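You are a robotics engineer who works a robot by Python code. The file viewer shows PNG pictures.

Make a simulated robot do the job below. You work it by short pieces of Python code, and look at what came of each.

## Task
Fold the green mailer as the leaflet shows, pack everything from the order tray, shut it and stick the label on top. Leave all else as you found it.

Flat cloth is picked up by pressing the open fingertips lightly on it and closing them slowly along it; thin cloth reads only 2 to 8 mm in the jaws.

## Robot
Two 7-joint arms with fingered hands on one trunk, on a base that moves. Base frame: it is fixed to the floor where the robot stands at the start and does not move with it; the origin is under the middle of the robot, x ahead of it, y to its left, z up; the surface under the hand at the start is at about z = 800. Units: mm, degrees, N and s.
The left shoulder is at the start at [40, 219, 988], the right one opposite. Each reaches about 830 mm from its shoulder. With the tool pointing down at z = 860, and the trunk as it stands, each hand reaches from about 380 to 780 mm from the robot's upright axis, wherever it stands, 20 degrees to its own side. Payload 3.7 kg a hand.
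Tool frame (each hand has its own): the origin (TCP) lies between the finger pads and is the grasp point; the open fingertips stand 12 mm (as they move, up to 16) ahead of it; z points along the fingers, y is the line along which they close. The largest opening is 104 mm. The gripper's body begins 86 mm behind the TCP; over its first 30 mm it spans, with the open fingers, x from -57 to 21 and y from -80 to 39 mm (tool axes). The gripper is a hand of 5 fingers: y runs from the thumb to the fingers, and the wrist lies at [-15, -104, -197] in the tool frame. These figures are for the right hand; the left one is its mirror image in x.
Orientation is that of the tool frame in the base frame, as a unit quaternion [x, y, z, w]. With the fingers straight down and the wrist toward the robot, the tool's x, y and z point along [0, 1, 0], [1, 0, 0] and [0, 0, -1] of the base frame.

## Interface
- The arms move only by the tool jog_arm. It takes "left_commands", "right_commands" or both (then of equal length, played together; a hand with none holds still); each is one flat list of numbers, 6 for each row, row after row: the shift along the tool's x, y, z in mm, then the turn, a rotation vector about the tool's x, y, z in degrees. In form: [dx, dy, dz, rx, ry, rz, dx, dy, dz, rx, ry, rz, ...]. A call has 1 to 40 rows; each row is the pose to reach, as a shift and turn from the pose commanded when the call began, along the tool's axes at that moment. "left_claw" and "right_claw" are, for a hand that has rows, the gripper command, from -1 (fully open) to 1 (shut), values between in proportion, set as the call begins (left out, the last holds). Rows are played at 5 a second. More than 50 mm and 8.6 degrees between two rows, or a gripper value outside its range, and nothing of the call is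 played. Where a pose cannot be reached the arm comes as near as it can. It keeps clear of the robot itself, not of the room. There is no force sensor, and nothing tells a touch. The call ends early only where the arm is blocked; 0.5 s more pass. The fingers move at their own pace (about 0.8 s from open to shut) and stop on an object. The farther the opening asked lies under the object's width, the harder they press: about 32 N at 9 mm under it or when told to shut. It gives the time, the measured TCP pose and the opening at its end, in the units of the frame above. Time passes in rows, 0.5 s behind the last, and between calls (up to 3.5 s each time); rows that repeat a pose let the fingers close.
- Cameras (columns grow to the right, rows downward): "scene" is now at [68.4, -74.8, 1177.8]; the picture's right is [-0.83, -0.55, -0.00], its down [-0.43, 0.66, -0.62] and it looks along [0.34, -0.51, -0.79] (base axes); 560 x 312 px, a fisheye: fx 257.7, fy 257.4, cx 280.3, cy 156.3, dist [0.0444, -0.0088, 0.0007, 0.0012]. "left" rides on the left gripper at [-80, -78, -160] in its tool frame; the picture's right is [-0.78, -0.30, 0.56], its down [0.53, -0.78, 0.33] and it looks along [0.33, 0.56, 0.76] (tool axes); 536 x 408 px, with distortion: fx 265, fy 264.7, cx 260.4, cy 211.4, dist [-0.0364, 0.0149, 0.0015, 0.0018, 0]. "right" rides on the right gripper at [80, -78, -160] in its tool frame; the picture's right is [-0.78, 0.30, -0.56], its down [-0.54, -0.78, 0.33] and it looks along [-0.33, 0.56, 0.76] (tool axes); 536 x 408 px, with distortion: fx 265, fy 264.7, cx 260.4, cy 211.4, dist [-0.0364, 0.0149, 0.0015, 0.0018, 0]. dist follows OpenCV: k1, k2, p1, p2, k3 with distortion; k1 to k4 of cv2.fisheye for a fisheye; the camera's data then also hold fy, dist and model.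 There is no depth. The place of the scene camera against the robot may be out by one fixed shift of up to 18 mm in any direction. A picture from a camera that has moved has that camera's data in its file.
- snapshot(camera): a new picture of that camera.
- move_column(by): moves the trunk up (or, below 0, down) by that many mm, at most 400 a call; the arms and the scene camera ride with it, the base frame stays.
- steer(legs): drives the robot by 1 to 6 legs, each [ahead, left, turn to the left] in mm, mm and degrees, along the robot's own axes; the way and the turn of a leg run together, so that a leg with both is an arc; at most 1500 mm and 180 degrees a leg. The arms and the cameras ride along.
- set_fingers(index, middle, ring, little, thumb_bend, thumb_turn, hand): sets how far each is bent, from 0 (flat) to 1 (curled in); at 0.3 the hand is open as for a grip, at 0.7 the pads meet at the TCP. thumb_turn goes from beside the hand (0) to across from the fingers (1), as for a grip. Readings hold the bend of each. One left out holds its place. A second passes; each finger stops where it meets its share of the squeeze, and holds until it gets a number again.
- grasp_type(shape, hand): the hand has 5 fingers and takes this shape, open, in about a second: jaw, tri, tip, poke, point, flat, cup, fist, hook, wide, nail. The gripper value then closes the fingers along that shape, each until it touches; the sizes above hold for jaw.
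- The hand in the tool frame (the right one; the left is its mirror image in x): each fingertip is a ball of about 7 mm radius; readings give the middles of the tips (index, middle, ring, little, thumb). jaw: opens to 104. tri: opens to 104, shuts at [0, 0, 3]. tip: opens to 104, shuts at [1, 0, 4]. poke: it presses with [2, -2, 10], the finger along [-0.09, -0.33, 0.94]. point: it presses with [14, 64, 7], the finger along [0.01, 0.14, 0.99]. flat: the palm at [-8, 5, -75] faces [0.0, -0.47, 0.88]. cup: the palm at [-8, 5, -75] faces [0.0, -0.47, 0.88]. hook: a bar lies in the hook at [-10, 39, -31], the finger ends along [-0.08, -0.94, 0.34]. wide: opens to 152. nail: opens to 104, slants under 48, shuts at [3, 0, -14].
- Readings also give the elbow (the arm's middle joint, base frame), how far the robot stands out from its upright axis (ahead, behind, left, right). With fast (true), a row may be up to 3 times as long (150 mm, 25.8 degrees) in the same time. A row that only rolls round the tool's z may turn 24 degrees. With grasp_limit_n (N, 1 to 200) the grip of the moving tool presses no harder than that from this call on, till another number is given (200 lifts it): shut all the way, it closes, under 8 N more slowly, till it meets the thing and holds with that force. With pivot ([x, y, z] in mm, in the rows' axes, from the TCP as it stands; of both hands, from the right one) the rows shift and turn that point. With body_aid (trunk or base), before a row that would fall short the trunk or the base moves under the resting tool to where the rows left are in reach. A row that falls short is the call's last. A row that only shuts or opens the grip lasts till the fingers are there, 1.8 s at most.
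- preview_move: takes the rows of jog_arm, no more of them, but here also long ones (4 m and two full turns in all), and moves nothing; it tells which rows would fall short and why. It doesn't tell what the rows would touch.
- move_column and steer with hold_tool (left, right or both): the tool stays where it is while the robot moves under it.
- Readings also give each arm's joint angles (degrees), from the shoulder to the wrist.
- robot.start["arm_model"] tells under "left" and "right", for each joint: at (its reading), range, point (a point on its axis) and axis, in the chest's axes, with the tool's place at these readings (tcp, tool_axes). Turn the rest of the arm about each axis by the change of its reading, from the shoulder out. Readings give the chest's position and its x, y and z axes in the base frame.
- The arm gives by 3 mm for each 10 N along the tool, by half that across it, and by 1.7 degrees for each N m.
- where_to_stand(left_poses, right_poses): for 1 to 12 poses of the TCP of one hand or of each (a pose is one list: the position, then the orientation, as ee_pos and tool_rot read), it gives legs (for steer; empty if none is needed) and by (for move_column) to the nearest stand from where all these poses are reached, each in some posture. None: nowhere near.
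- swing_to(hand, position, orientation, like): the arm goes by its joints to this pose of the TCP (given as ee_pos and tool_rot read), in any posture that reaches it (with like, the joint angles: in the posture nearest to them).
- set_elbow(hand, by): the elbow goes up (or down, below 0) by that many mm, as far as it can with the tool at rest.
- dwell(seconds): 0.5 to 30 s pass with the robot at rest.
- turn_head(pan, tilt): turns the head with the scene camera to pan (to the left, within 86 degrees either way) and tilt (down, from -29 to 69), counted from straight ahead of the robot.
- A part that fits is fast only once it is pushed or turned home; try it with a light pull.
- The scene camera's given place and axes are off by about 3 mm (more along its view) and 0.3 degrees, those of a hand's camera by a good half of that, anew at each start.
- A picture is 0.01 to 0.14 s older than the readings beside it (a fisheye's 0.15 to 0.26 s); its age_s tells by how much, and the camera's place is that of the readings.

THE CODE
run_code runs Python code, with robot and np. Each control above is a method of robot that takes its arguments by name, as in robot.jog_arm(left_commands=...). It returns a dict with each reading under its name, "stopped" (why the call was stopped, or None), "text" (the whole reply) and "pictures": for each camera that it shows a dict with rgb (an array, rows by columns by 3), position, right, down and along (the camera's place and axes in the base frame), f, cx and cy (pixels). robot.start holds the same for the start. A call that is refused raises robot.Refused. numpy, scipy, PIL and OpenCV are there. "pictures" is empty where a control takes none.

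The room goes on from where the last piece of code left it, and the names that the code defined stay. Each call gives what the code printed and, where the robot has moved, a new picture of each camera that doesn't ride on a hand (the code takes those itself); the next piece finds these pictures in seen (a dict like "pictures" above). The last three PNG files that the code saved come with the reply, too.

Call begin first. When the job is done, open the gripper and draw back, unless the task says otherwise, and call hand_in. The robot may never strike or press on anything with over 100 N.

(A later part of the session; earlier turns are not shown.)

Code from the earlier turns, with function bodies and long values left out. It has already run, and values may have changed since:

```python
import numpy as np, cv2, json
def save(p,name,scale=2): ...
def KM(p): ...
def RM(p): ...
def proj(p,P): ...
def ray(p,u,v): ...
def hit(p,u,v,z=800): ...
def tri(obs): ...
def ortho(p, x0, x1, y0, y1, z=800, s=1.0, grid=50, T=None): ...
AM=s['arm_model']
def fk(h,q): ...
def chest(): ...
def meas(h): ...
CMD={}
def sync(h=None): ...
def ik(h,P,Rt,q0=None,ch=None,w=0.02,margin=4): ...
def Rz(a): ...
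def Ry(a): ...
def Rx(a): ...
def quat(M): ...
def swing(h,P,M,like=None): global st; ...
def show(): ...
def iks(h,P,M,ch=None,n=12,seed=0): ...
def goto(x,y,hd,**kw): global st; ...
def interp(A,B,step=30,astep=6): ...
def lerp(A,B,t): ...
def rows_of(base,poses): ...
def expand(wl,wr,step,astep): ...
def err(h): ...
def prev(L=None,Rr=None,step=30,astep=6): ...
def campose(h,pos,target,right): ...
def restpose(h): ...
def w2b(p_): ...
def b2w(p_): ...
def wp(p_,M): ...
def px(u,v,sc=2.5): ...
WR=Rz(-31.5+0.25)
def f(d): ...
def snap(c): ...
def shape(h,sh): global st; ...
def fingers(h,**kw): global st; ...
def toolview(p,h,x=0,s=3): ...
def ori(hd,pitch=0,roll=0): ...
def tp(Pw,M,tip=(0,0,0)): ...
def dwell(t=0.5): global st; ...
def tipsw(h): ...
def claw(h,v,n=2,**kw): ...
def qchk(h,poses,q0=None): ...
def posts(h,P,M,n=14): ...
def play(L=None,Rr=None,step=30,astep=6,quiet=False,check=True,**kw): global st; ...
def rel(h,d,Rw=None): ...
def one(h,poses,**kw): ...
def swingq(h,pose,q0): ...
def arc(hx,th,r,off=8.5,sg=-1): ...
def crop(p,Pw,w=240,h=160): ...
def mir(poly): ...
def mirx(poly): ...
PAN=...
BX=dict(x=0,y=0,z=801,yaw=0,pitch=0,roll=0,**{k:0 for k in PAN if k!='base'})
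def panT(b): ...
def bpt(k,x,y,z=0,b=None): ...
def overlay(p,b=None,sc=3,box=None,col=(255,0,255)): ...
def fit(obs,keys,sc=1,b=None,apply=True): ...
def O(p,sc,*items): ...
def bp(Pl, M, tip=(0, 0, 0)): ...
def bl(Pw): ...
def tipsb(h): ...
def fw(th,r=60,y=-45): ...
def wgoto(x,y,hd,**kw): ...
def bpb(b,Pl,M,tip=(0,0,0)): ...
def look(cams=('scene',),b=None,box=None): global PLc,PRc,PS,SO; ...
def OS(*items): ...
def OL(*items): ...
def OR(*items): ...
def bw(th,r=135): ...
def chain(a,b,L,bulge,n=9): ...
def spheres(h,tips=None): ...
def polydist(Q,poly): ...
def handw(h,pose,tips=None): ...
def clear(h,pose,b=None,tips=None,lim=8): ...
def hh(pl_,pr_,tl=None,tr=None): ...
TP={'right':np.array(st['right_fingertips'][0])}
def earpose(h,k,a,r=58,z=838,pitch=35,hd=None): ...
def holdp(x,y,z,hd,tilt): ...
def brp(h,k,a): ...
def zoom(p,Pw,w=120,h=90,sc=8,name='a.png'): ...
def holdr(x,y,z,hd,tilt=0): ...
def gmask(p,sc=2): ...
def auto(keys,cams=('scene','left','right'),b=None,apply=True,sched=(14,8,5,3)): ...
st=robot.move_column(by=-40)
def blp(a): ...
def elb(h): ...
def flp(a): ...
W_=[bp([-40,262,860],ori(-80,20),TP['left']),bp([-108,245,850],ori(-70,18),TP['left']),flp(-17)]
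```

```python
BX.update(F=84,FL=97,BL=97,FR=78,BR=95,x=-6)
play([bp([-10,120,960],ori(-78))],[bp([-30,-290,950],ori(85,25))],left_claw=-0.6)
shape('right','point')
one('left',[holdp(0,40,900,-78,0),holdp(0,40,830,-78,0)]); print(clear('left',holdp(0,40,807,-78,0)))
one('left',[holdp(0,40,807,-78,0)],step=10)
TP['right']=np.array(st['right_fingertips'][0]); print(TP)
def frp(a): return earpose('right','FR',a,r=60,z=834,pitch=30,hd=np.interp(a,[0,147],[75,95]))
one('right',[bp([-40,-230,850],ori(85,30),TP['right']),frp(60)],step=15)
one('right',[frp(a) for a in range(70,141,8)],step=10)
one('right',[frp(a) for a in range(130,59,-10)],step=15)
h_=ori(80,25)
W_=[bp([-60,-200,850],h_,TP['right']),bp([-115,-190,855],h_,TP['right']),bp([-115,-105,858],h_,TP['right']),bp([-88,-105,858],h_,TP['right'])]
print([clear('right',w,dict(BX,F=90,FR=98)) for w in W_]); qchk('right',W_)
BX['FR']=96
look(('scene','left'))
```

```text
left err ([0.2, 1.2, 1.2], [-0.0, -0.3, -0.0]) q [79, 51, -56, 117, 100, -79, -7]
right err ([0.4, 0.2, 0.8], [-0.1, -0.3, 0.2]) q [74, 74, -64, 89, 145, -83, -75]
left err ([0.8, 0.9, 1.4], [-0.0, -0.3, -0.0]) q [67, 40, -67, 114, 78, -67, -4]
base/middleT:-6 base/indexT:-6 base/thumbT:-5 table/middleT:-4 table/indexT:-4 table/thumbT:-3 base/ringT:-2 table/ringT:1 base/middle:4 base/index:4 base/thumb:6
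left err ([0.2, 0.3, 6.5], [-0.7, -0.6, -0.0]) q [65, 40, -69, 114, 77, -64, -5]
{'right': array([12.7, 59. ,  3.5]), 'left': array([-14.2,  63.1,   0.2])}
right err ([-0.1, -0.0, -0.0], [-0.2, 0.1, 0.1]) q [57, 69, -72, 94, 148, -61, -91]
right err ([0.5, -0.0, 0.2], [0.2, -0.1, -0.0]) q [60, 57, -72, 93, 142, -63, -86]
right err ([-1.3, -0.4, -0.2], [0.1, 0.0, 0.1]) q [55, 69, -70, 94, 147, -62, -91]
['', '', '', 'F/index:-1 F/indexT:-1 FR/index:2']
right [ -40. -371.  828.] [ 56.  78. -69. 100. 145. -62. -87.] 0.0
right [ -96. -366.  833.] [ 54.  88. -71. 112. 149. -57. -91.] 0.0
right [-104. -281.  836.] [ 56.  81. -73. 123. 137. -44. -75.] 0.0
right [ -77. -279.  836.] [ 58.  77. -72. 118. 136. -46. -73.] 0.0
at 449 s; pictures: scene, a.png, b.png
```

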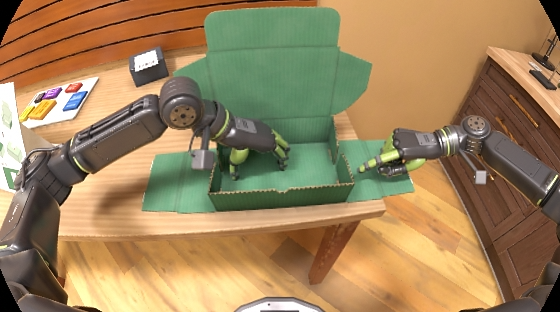

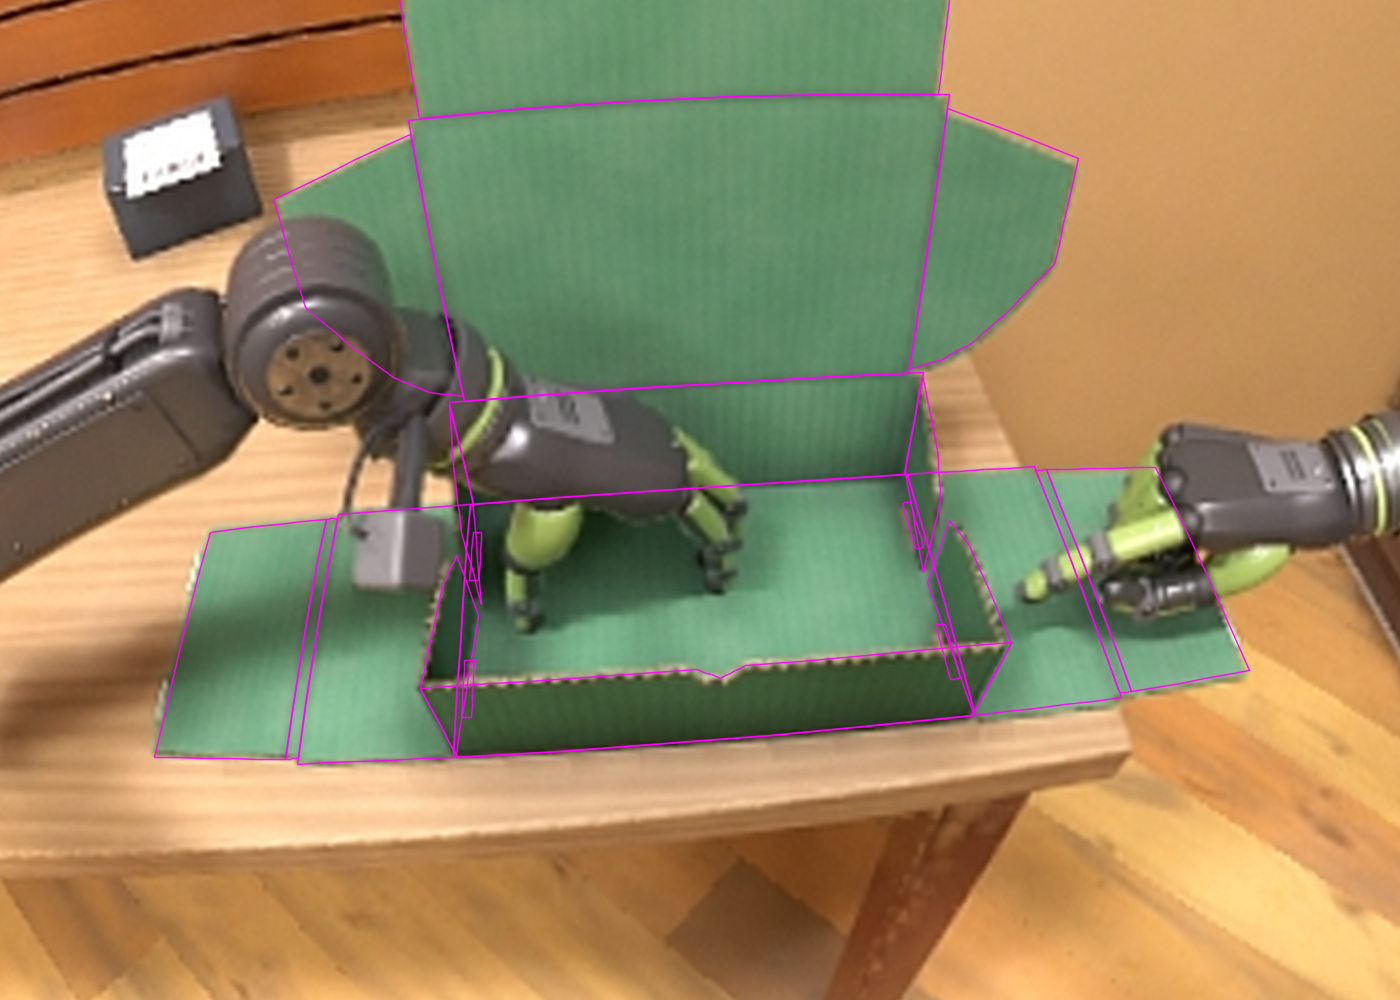

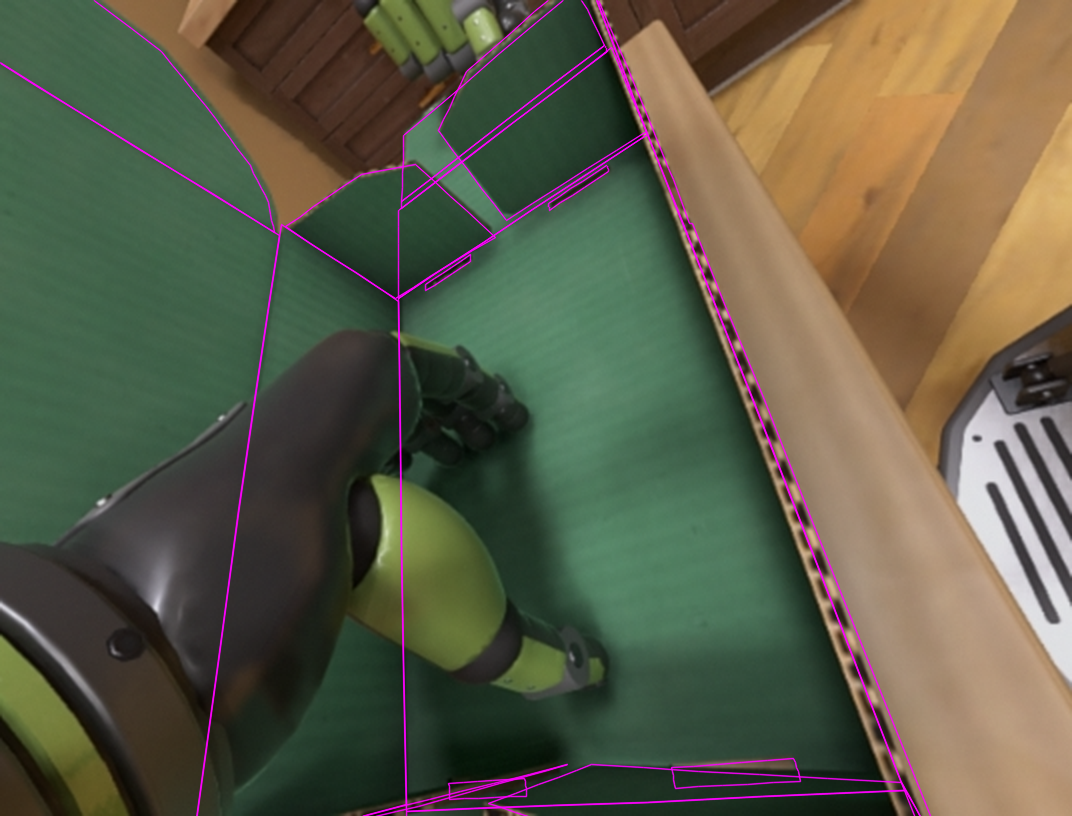

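```python
W_[-1]=bp([-90,-105,858],h_,TP['right'])
one('right',W_,step=12)
one('right',[W_[2],W_[1],bp([-60,-330,900],ori(85,40),TP['right'])],step=20)
shape('right','jaw'); dwell(0.5); BX['F']=89
def jawtips(h,w):
    c_=(w+14)/2; f=w/104
    T_=np.array([[6,c_,3.5],[-11,c_,4],[-28,c_+1,0],[-42.5,c_-2*f+3*(1-f),-12-7*f],[0,-c_,2.5]])
    if h=='left': T_[:,0]*=-1
    return T_
def sidestate(sd,S,phi): return dict(BX,**{'S'+sd:S,'P'+sd:phi/2,'I'+sd:phi/2})
def mind(h,pose,b,tips,keys,parts=('index','middle','ring','little')):
    Q,r_,nm=handw(h,pose,tips); Ts=panT(b); sel=np.array([n.startswith(parts) for n in nm]); best=99
    for k in keys:
        M,t=Ts[k]; L_=(Q-t)@M; d=polydist(L_,PAN[k][3]); ins=abs(d-abs(L_[:,2]))<1e-6
        d=np.where(ins,-L_[:,2],d)-r_-1.5; best=min(best,d[sel].min())
    return best
def sidepose(h,S,phi,r,pitch,w,xb=-8,off=None):
    sd=h[0].upper(); sy=1 if sd=='L' else -1; b=sidestate(sd,S,phi); tips=jawtips(h,w); M=ori(-90*sy,pitch)
    tip=np.array([0,tips[0][1],3.5])
    def mk(o): 
        P=bl(bpt('I'+sd,xb,sy*(215+r),-o,b)); return bp(P+[0,0,1.5],M,tip)
    o=8.5
    if off is None:
        for _ in range(6): o-=mind(h,mk(o),b,tips,['I'+sd,'S'+sd])
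    else: o=off
    return mk(o),b,tips
SCH=[(0,0,45,60,104),(15,0,45,60,104),(30,0,45,60,104),(45,0,45,60,104),(60,0,45,60,104),(75,0,45,60,104),(90,0,45,59,104),(90,15,46,58,104),(90,30,48,56,104),(90,45,48,54,104),(90,60,48,52,92),(90,75,48,46,80),(90,90,48,38,69),(90,105,48,30,62),(90,120,48,22,54),(90,135,48,14,45),(90,150,48,7,35),(90,165,48,2,24),(90,180,48,0,11)]
for a in SCH:
    P,b,tips=sidepose('right',*a); th=bl(b2w(P[0]+P[1]@tips[4])); print(a[:2],'thumb',th.round(),clear('right',P,b,tips,lim=5),hh(CMD['left'],P,tr=tips))
qchk('right',[sidepose('right',*a)[0] for a in SCH[::3]])
```

```text
right err ([0.2, 0.4, 0.5], [0.0, 0.0, 0.1]) q [56, 77, -70, 119, 135, -46, -72]
right err ([0.7, -0.1, 0.1], [0.0, -0.2, 0.1]) q [61, 73, -71, 64, 162, -97, -103]
(0, 0) thumb [  -8. -320.  669.] IR/middle:-0 (238, 'middle', 'middleT')
(15, 0) thumb [  -8. -321.  714.] IR/middle:-0 IR/ring:4 (233, 'middle', 'middleT')
(30, 0) thumb [  -8. -310.  754.] IR/middle:0 IR/ring:3 IR/ringT:4 (221, 'middle', 'middleT')
(45, 0) thumb [  -8. -289.  786.] IR/middle:0 IR/middleT:1 IR/ringT:1 IR/indexT:1 IR/ring:3 (205, 'middle', 'middleT')
(60, 0) thumb [  -8. -262.  810.] IR/middleT:0 IR/indexT:0 IR/ringT:1 IR/middle:2 (185, 'middle', 'middleT')
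(75, 0) thumb [  -8. -231.  826.] IR/middleT:-0 IR/indexT:0 IR/ringT:2 (161, 'middle', 'middleT')
(90, 0) thumb [  -8. -199.  834.] IR/middleT:0 IR/indexT:0 IR/ringT:3 (133, 'middle', 'middleT')
(90, 15) thumb [  -8. -187.  836.] IR/middleT:0 IR/indexT:0 IR/ringT:4 (122, 'middle', 'middleT')
(90, 30) thumb [  -8. -176.  838.] IR/middleT:-0 IR/indexT:0 IR/ringT:4 (110, 'middle', 'middleT')
(90, 45) thumb [  -8. -167.  834.] IR/middleT:0 IR/indexT:0 IR/ringT:4 (96, 'middle', 'middleT')
(90, 60) thumb [  -8. -153.  836.] IR/middleT:0 IR/indexT:1 IR/ringT:4 (82, 'middle', 'middleT')
(90, 75) thumb [  -8. -145.  841.] IR/middleT:-0 IR/indexT:0 IR/ringT:4 (71, 'middle', 'middleT')
(90, 90) thumb [  -8. -141.  844.] IR/middleT:-0 IR/indexT:0 IR/ringT:4 SR/thumbT:5 (61, 'middle', 'middleT')
(90, 105) thumb [  -8. -140.  844.] IR/middleT:-0 IR/indexT:0 IR/ringT:4 SR/thumbT:4 (55, 'middle', 'ringT')
(90, 120) thumb [  -8. -140.  844.] IR/middleT:-0 IR/indexT:0 IR/ringT:3 SR/thumbT:4 (52, 'middle', 'middle')
(90, 135) thumb [  -8. -140.  843.] IR/middleT:-0 IR/indexT:0 IR/ringT:3 SR/thumbT:3 (51, 'middle', 'ring')
(90, 150) thumb [  -8. -139.  842.] IR/middleT:0 IR/indexT:0 IR/ringT:2 SR/thumbT:3 (52, 'middle', 'ring')
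(90, 165) thumb [ -8. 100. 903.]  (-42, 'wrist', 'palm')
(90, 180) thumb [  -8. 3182.  835.]  (2850, 'wrist', 'wrist')
right [  12. -403.  721.] [  46.   41.  -60.   28.  160. -111. -119.] 9.9
right [   9. -372.  839.] [  41.   52.  -44.   61.  160.  -97. -100.] 0.0
right [   1. -281.  886.] [ 40.  54. -44.  83. 160. -77. -92.] 0.0
right [  -2. -245.  883.] [ 43.  53. -47.  89. 154. -70. -89.] 0.0
right [  -4. -221.  872.] [ 52.  53. -54.  97. 139. -63. -75.] 0.0
right [  -4. -223.  853.] [ 65.  51. -63. 102. 116. -66. -54.] 0.0
right [-292. 3071.  838.] [ 23. -19. -90.  76.  88.   6. -65.] 2768.0
at 458 s; pictures: scene
```

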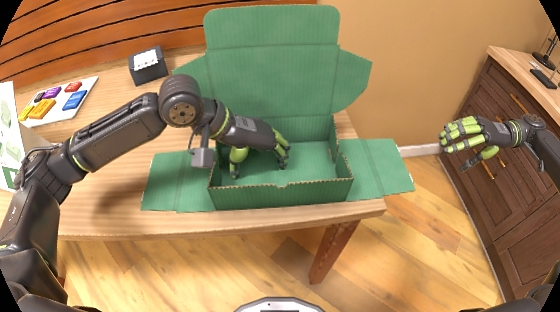

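```python
def sidepose(h,S,phi,r,pitch,w,xb=-8,off=None):
    sd=h[0].upper(); sy=1 if sd=='L' else -1; b=sidestate(sd,S,phi); tips=jawtips(h,w); M=ori(-90*sy,pitch)
    tip=np.array([0,tips[0][1],3.5])
    def mk(o): 
        P=bl(bpt('I'+sd,xb,sy*(215+r),-o,b)); return bp(P+[0,0,1.5],M,tip)
    o=8.5
    if phi==0:
        for _ in range(6): o-=mind(h,mk(o),b,tips,['I'+sd,'S'+sd])
    return mk(o if off is None else off),b,tips
def chest_at(x,y,hd,z): return (w2b([x,y,z]),Rz(hd-31.25))
def track(h,poses,q0,ch=None):
    q=np.array(q0,float); rg=np.array(AM[h]['range']); out=[]
    for P,M in poses:
        q,e=ik(h,P,M,q0=q,ch=ch,margin=8,w=0.05); out.append((q.round().astype(int).tolist(),round(e,1)))
    return out
PP=[sidepose('right',*a)[0] for a in SCH[::3]]
for stand in[(-427,-110,0,1050),(-390,-170,0,1020),(-390,-170,12,1020)]:
    print(stand)
    for q0 in([40,50,-44,60,150,-97,-100],[60,50,-70,60,-20,90,80]):
        o=track('right',PP,q0,chest_at(*stand)); print(' ',o[0],o[2],o[-1],max(e for _,e in o))
    print('  L',track('left',[CMD['left']],st['left_joint angles'],chest_at(*stand)))
```

```text
(-427, -110, 0, 1050)
  ([42, 43, -52, 35, 156, -107, -116], 15.2) ([37, 52, -37, 83, 155, -78, -89], 0.1) ([67, 47, -62, 104, 103, -76, -44], 0.0) 15.2
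  ([52, 45, -84, 32, -1, 107, 56], 13.2) ([64, 61, -81, 83, 0, 74, 72], 0.1) ([101, 49, -108, 104, -55, 54, 125], 0.0) 13.2
  L [([66, 39, -69, 112, 77, -65, -5], 0.0)]
(-390, -170, 0, 1020)
  ([30, 48, -42, 61, 155, -96, -109], 0.0) ([32, 51, -33, 101, 151, -65, -81], 0.0) ([71, 42, -64, 112, 100, -75, -29], 0.0) 0.1
  ([41, 53, -67, 61, -10, 93, 62], 0.0) ([53, 61, -64, 101, -8, 60, 81], 0.0) ([97, 45, -96, 112, -65, 55, 144], 0.0) 0.1
  L [([66, 52, -65, 123, 85, -66, -6], 0.0)]
(-390, -170, 12, 1020)
  ([3, 56, -15, 71, 156, -94, -110], 0.1) ([2, 58, -2, 110, 152, -64, -81], 0.0) ([53, 54, -41, 122, 95, -81, -23], 0.0) 0.1
  ([32, 70, -71, 71, 4, 90, 49], 0.1) ([44, 82, -63, 110, 5, 59, 67], 0.0) ([85, 63, -81, 122, -73, 61, 153], 0.0) 0.1
  L [([69, 35, -68, 113, 86, -69, -13], 0.0)]
at 458 s; pictures: none, as the robot has not moved
```

```python
one('left',[holdp(0,40,826,-78,0)],quiet=True)
one('right',[bp([-60,-400,900],ori(80,35),TP['right'])])
wgoto(-390,-170,0,hold_tool='left')
st=robot.move_column(by=-30,hold_tool='left'); sync()
one('left',[holdp(0,40,826,-78,0),holdp(0,40,807,-78,0)],step=10)
st=robot.set_elbow(hand='right',by=-120); sync('right'); show()
auto(['x','y','yaw','B'],cams=('scene','left'))
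P0=sidepose('right',0,0,45,58,104)[0]
A1=(P0[0]+WR@np.array([0,-130,-25]),P0[1]); A2=(P0[0]+WR@np.array([0,0,-25]),P0[1])
prev(None,[A1,A2]+[sidepose('right',*a)[0] for a in SCH])
```

```text
right err ([0.4, -1.2, 0.4], [-0.0, -0.0, 0.3]) q [64, 72, -69, 50, 155, -106, -104]
base [-152.9, -280.3, -31.4] None
W [-391. -174.    0.] -0.1
left err ([-1.2, -1.7, 7.2], [-0.6, -0.2, -0.0]) q [65, 53, -64, 124, 85, -66, -7]
left [225.0, -391.9, 814.2] [0.992, -0.122, 0.003, 0.008] w 85.8 q [64.8, 53.1, -63.5, 124.2, 84.5, -65.2, -6.6] elb [284.7, -3.0, 947.2]
right [-42.9, -876.5, 838.9] [0.294, 0.907, 0.286, 0.093] w 103.0 q [41.4, 63.2, -19.3, 49.4, 131.0, -113.7, -92.6] elb [-278.2, -785.2, 927.4]
t 466.6 base [-152.9, -280.2, -31.4] chest [-150.8, -279.6, 1025.6] stopped None
{'x': -5.6, 'y': -109.2, 'yaw': 4.6, 'B': 88.8} n [326, 172] rms 1.05
right hand would fall short: row 5, 6, 7 (row 5: joint 5, 6 at its end (1 is at the shoulder); short by 20.0 mm and 3.0 degrees; another posture of the arm reaches the last pose; with body_aid the robot looks for a place from which the rows are in reach)
right fingertips at the last pose, as now bent (base frame): [[167.0, -483.0, 834.0], [185.0, -486.0, 834.0], [200.0, -493.0, 838.0], [212.0, -502.0, 857.0], [122.0, -586.0, 836.0]]
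at 467 s; pictures: scene
```

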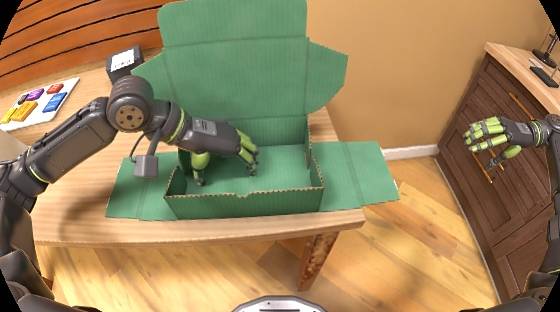

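```python
Y=WR@Rz(BX['yaw'])
A0=(P0[0]+Y@np.array([-175,-50,90]),P0[1]);A1=(P0[0]+Y@np.array([-175,-15,-22]),P0[1]); A2=(P0[0]+Y@np.array([0,-5,-22]),P0[1])
print([clear('right',w) for w in(A0,A1,A2)])
one('right',[A0,A1,A2],step=20)
one('right',[sidepose('right',S,0,45,58,104)[0] for S in range(0,61,4)],step=10)
look(('scene','left'),sidestate('R',60,0))
```

```text
['', '', '']
right err ([1.5, -0.4, 0.5], [0.2, 0.1, 0.2]) q [23, 37, -16, 57, 133, -104, -102]
right err ([1.7, -1.0, 0.9], [0.2, 0.1, 0.2]) q [22, 43, -12, 92, 140, -83, -75]
at 480 s; pictures: scene, a.png, b.png
```

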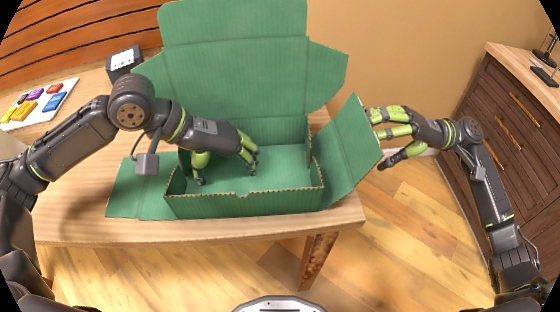

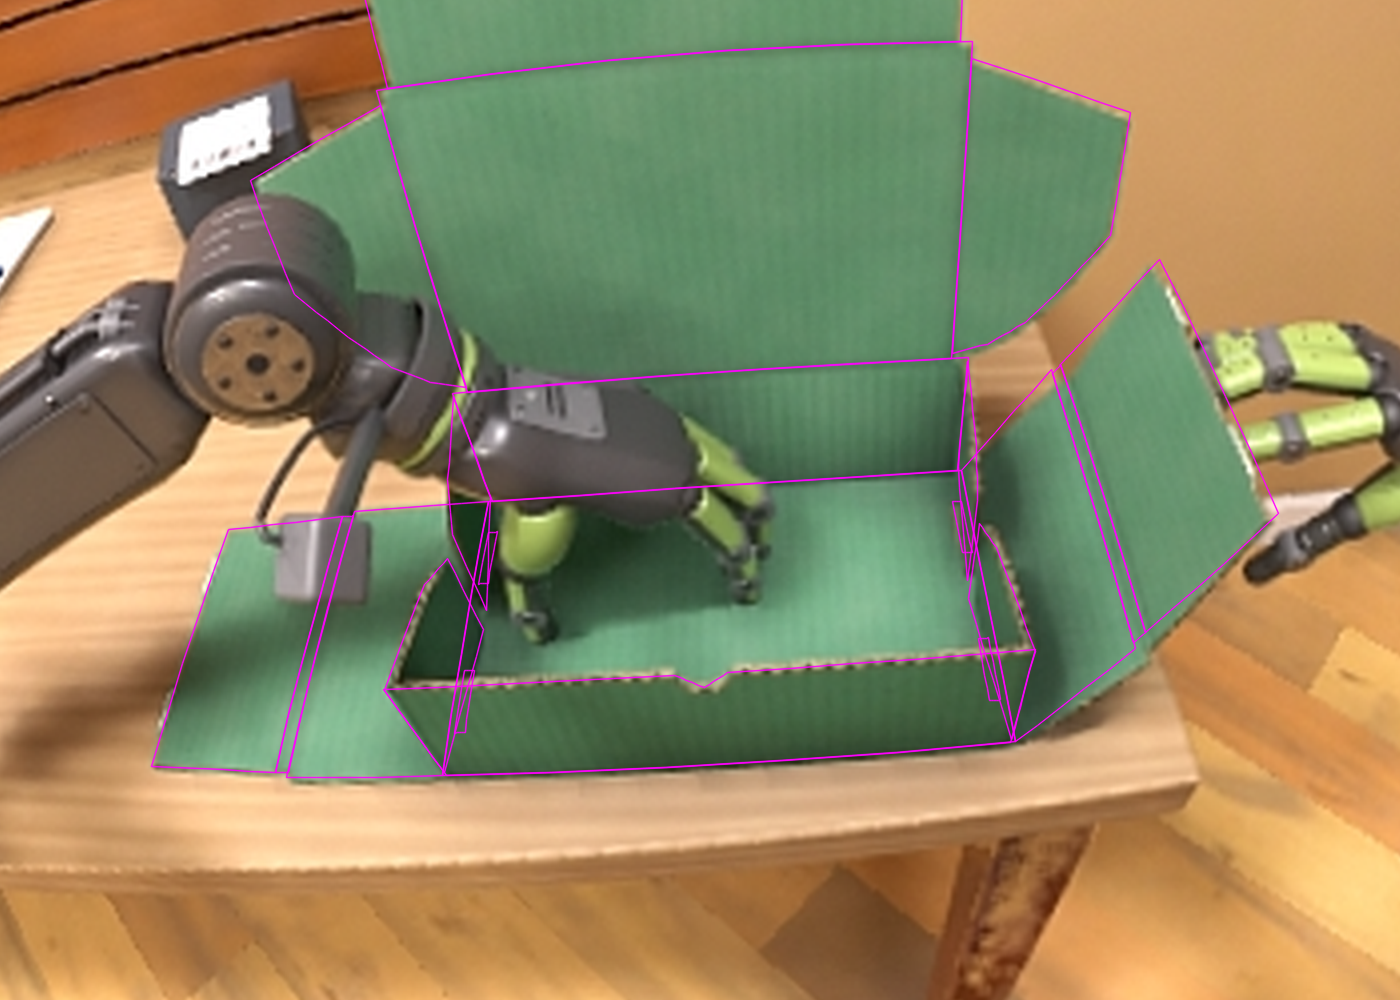

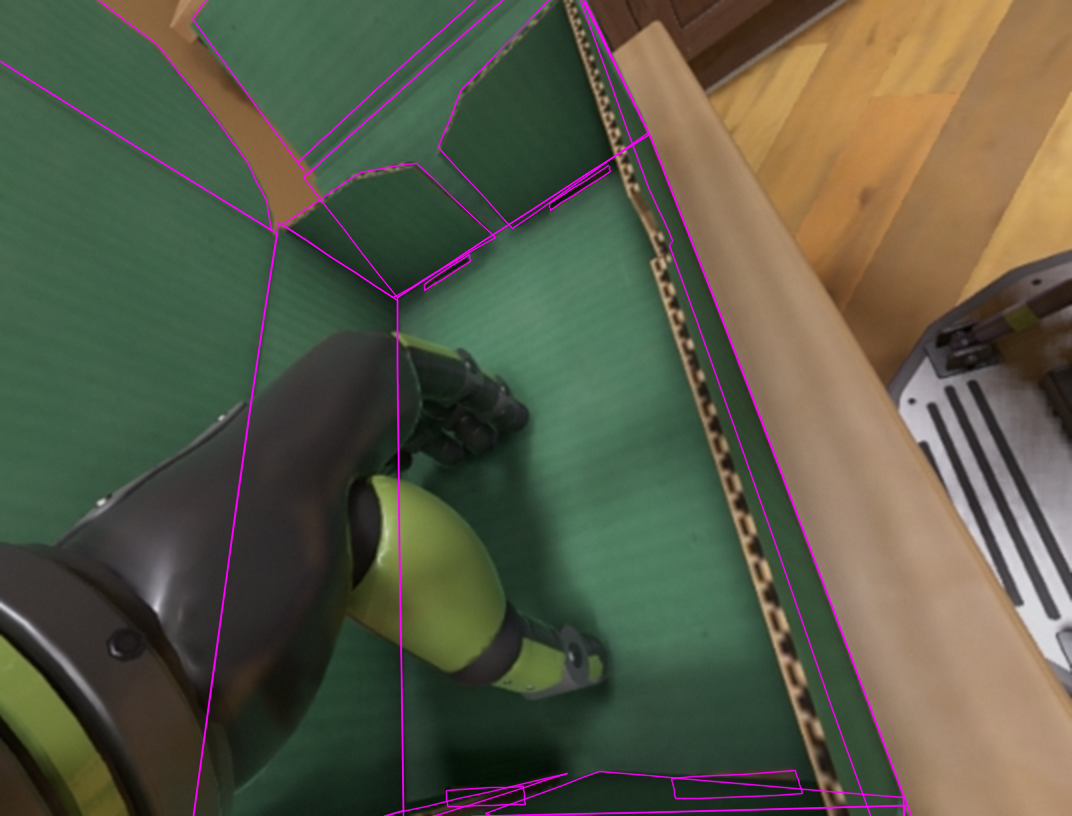

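```python
def sched(phi):
    A=np.array(SCH[6:],float); return [90,phi]+[float(np.interp(phi,A[:,1],A[:,i])) for i in(2,3,4)]
def roll(h,p0_,p1_,dphi=5,**kw):
    # steps of 15 degrees, each with its own opening
    ph=p0_
    while ph<p1_-1e-6:
        nx=min(ph+15,p1_); w=sched(nx)[4]; ps=[]
        for a in np.linspace(ph,nx,4)[1:]:
            s_=sched(a); ps.append(sidepose(h,*s_,**kw)[0])
        one(h,ps,step=8,astep=4,quiet=True,**{h+'_claw':float(np.clip(1-w/52,-1,1))}); ph=nx
        print(ph,err(h),st[h+'_width'],tipsb(h)[[1,4]].tolist())
one('right',[sidepose('right',S,0,45,58,104)[0] for S in range(63,91,3)],step=10)
pq=snap('scene')
roll('right',0,45)
look(('scene','right'),sidestate('R',90,45)); zoom(pq,[0,-230,880],160,130,6,'c.png')
```

```text
right err ([2.3, 0.0, -0.3], [-0.1, 0.1, 0.1]) q [25, 40, -17, 101, 135, -72, -69]
15 ([1.9, -0.9, 0.9], [0.3, -0.0, 0.1]) 103.0 [[4.5, -123.5, 936.6], [-6.2, -187.2, 837.5]]
30 ([2.1, -2.3, 1.8], [0.0, -0.4, 0.0]) 102.2 [[5.2, -111.0, 935.8], [-5.1, -178.0, 839.7]]
45 ([2.4, -0.5, -0.3], [0.2, -0.2, 0.1]) 103.1 [[5.3, -96.1, 929.0], [-5.8, -167.4, 833.8]]
at 485 s; pictures: scene, a.png, b.png, c.png
```

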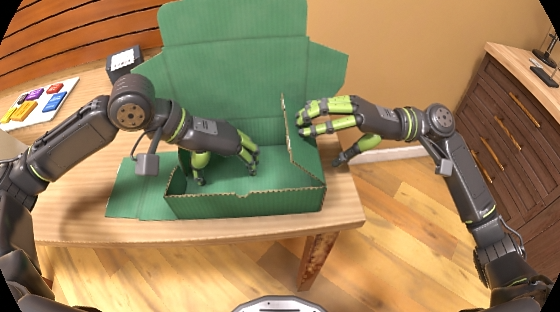

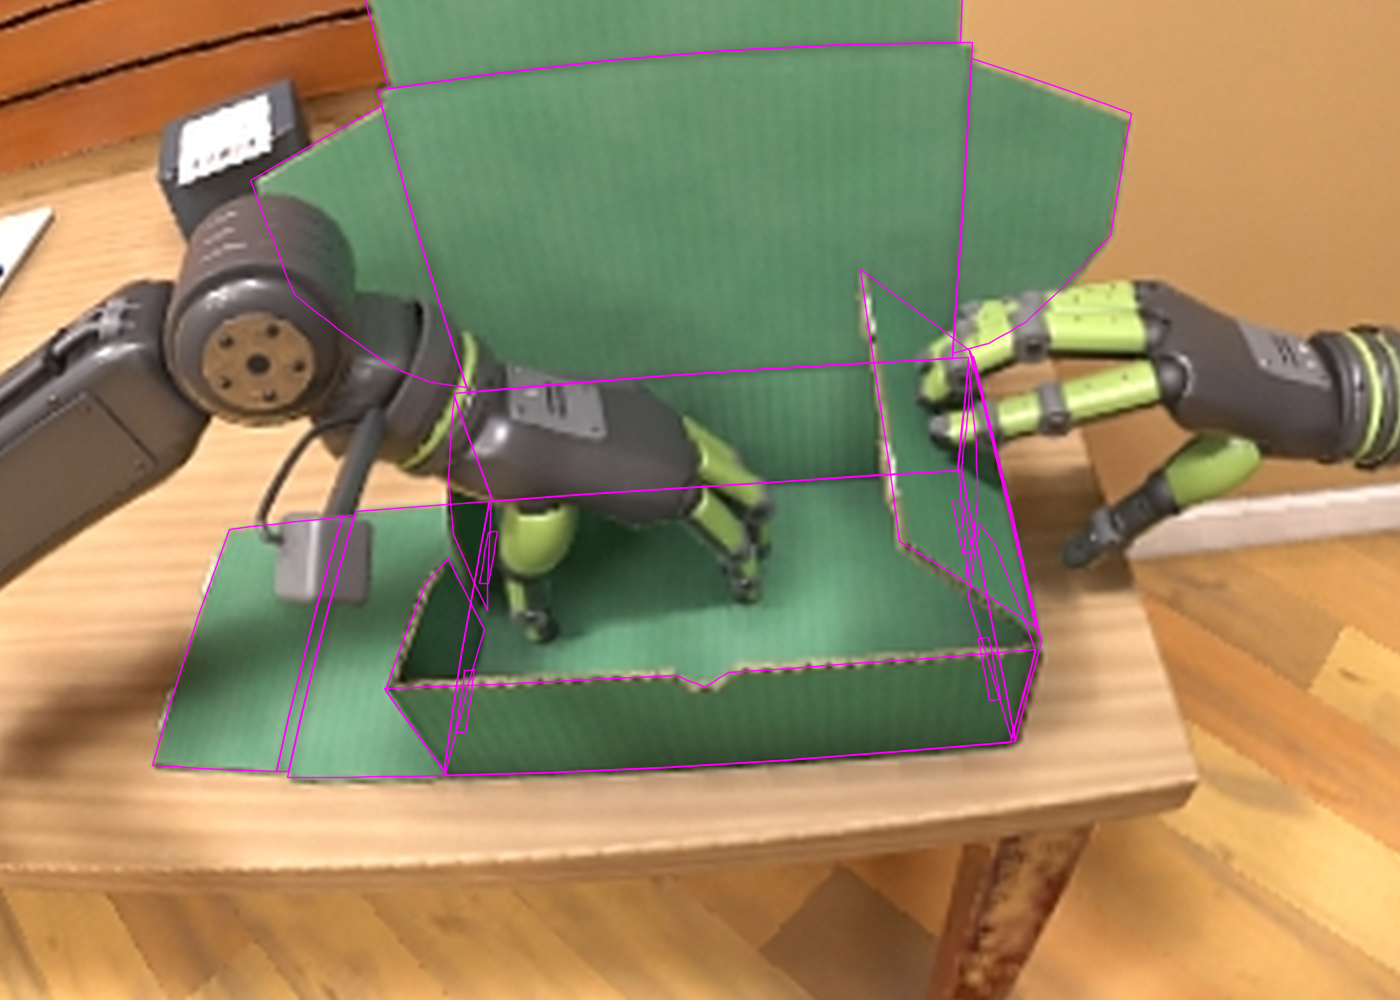

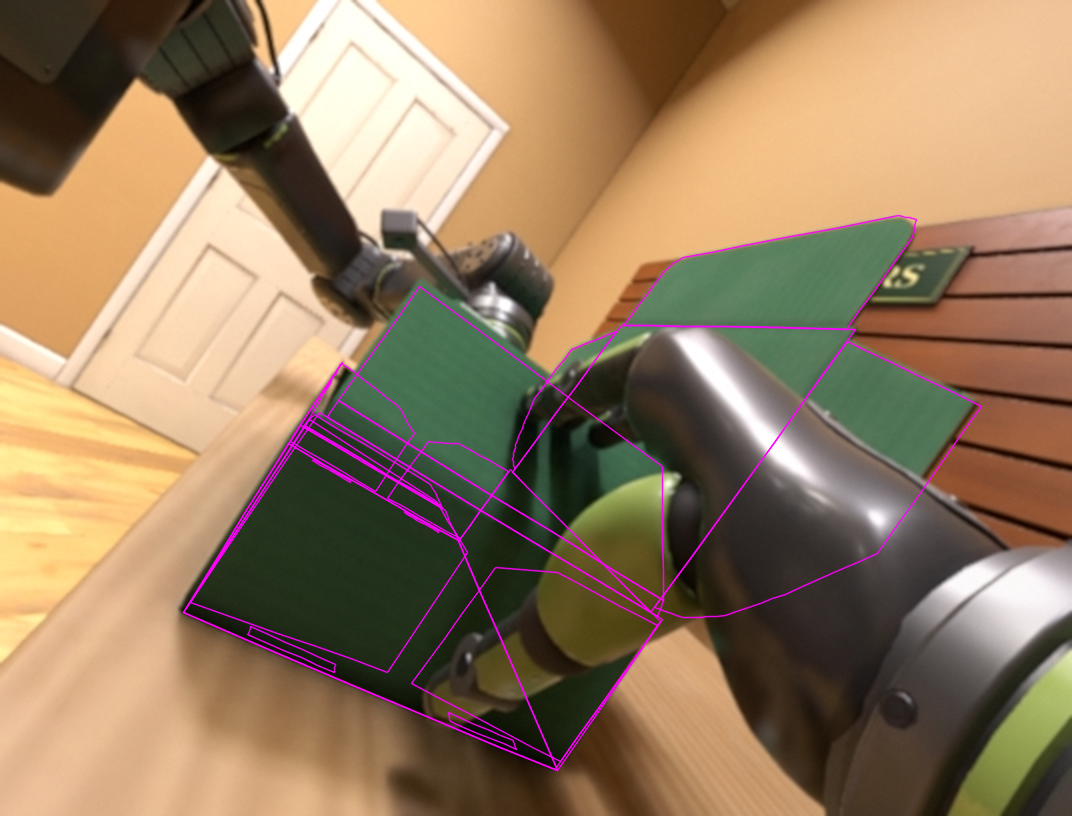

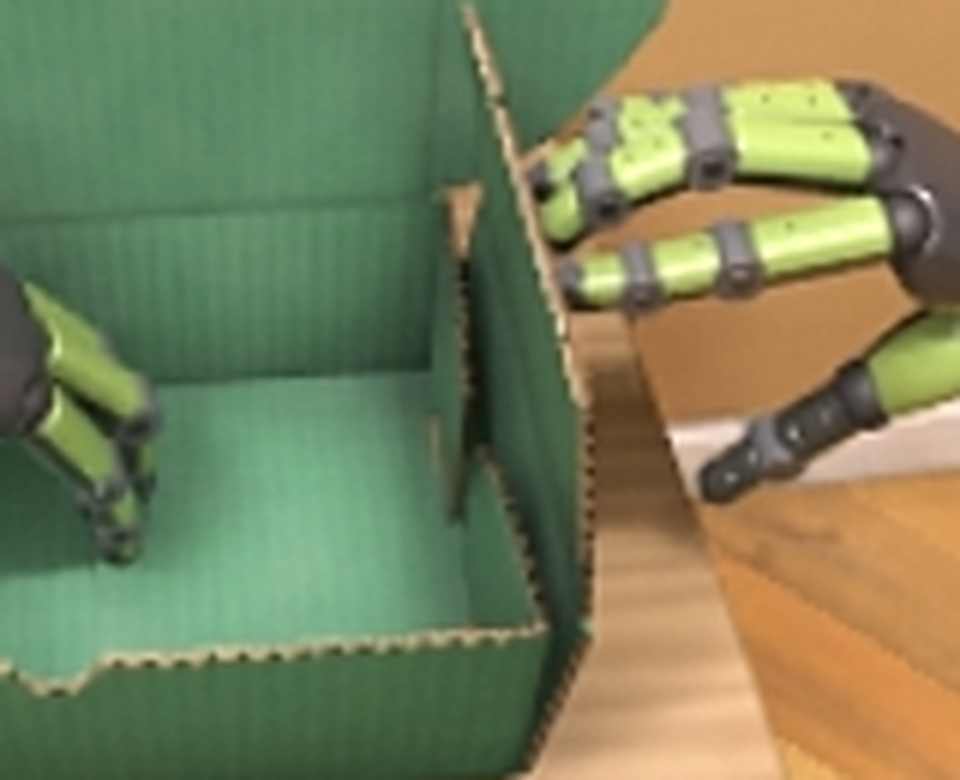

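```python
roll('right',45,120)
look(('scene','right','left'),sidestate('R',90,120))
```

```text
60 ([2.0, -0.5, 0.7], [0.2, -0.5, 0.1]) 89.5 [[4.5, -86.9, 920.7], [-5.4, -152.9, 835.4]]
75 ([1.3, -2.5, 0.7], [-0.2, 0.0, -0.2]) 33.4 [[4.9, -98.9, 892.3], [-6.6, -127.5, 863.7]]
90 ([2.9, -1.9, 0.0], [0.2, -0.3, -0.1]) 74.8 [[6.7, -68.4, 902.5], [-4.4, -143.1, 843.6]]
105 ([3.4, -0.6, 0.1], [-0.0, -0.1, -0.2]) 61.0 [[6.4, -71.4, 882.8], [-4.9, -137.4, 845.7]]
120 ([3.8, -0.4, 0.7], [-0.1, -0.3, -0.0]) 54.3 [[7.1, -74.1, 869.1], [-5.1, -139.0, 844.6]]
at 491 s; pictures: scene, a.png, b.png, c.png
```

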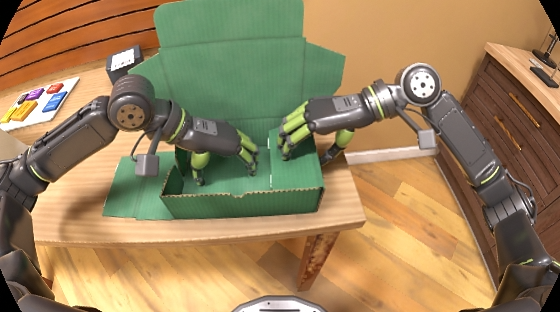

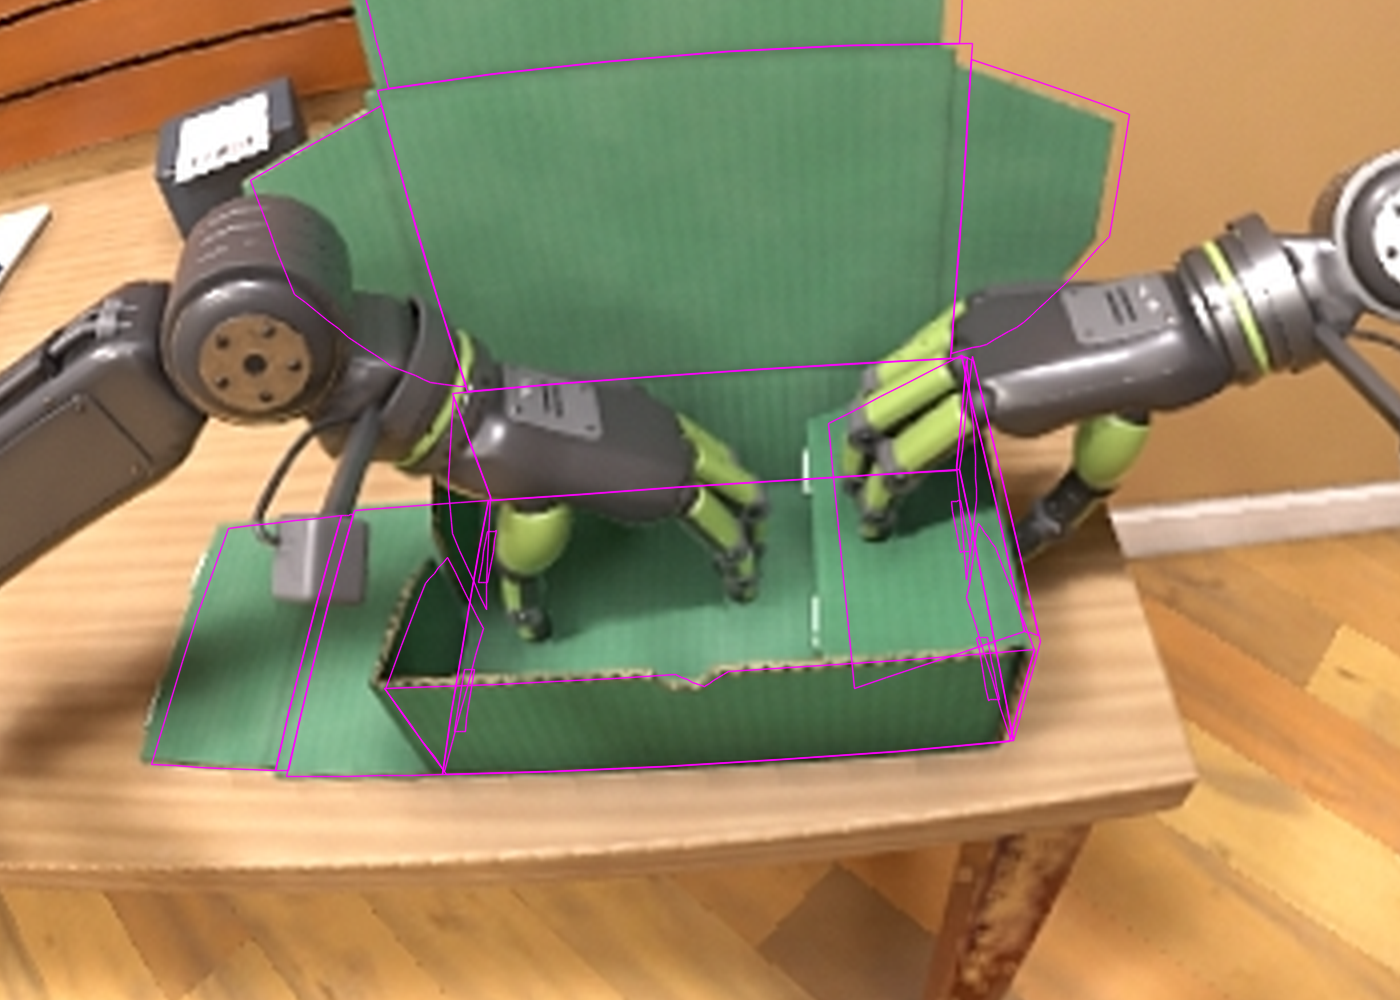

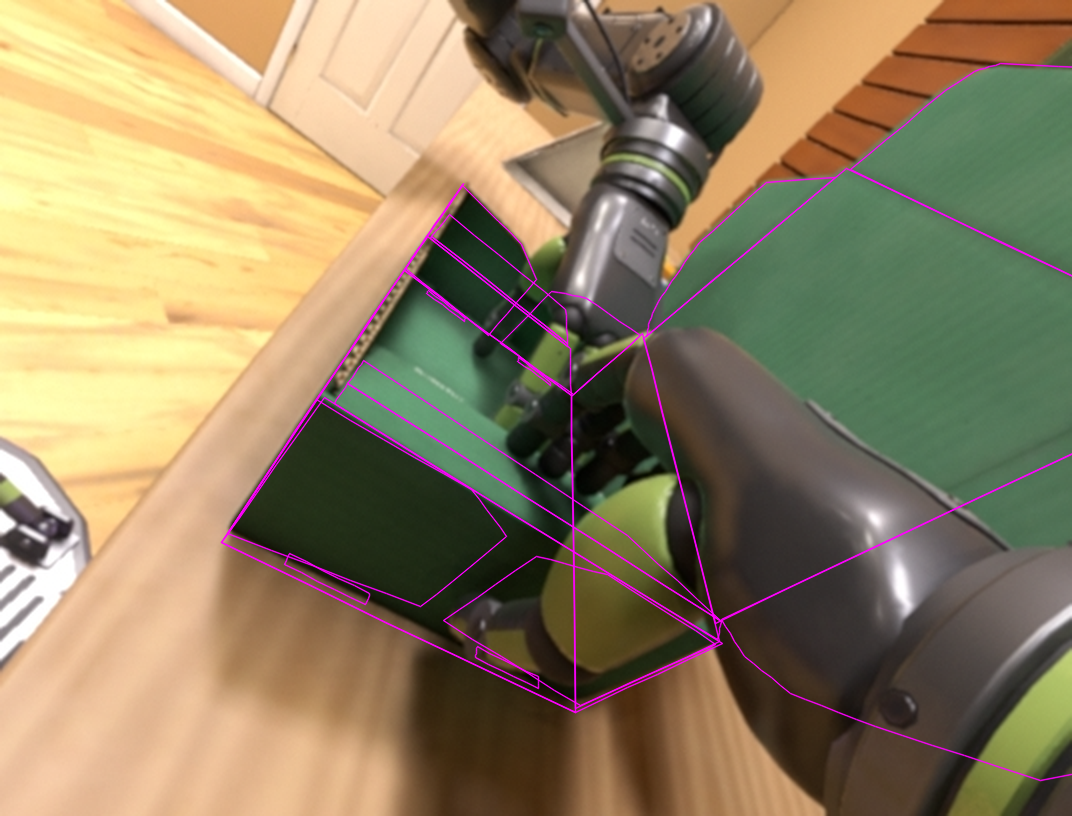

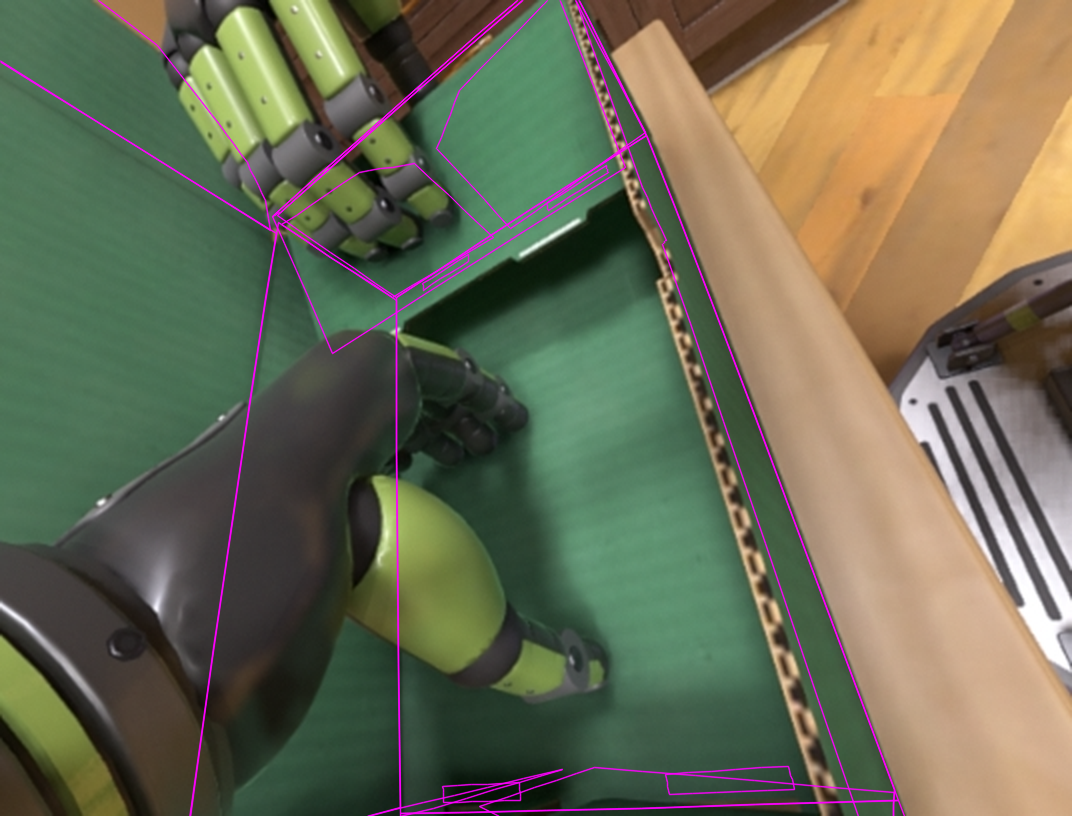

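```python
BX.update(sidestate('R',90,112)); auto(['x','y','yaw','B'],cams=('scene','right'))
roll('right',120,165)
BX.update(sidestate('R',90,160))
look(('scene','right','left'))
```

```text
{'x': 1.8, 'y': -103.1, 'yaw': 4.8, 'B': 90.0} n [188, 147] rms 1.74
135 ([2.1, -0.1, -0.3], [-0.1, -0.3, -0.0]) 40.9 [[4.5, -82.4, 855.9], [-7.1, -134.6, 844.2]]
150 ([2.6, 0.5, 1.9], [-0.3, 0.1, 0.0]) 34.6 [[5.6, -88.1, 848.2], [-6.2, -134.8, 845.3]]
165 ([2.4, -0.3, 1.4], [-0.2, -0.3, -0.2]) 25.9 [[6.1, -99.9, 840.5], [-5.7, -131.9, 841.4]]
at 494 s; pictures: scene, a.png, b.png, c.png
```

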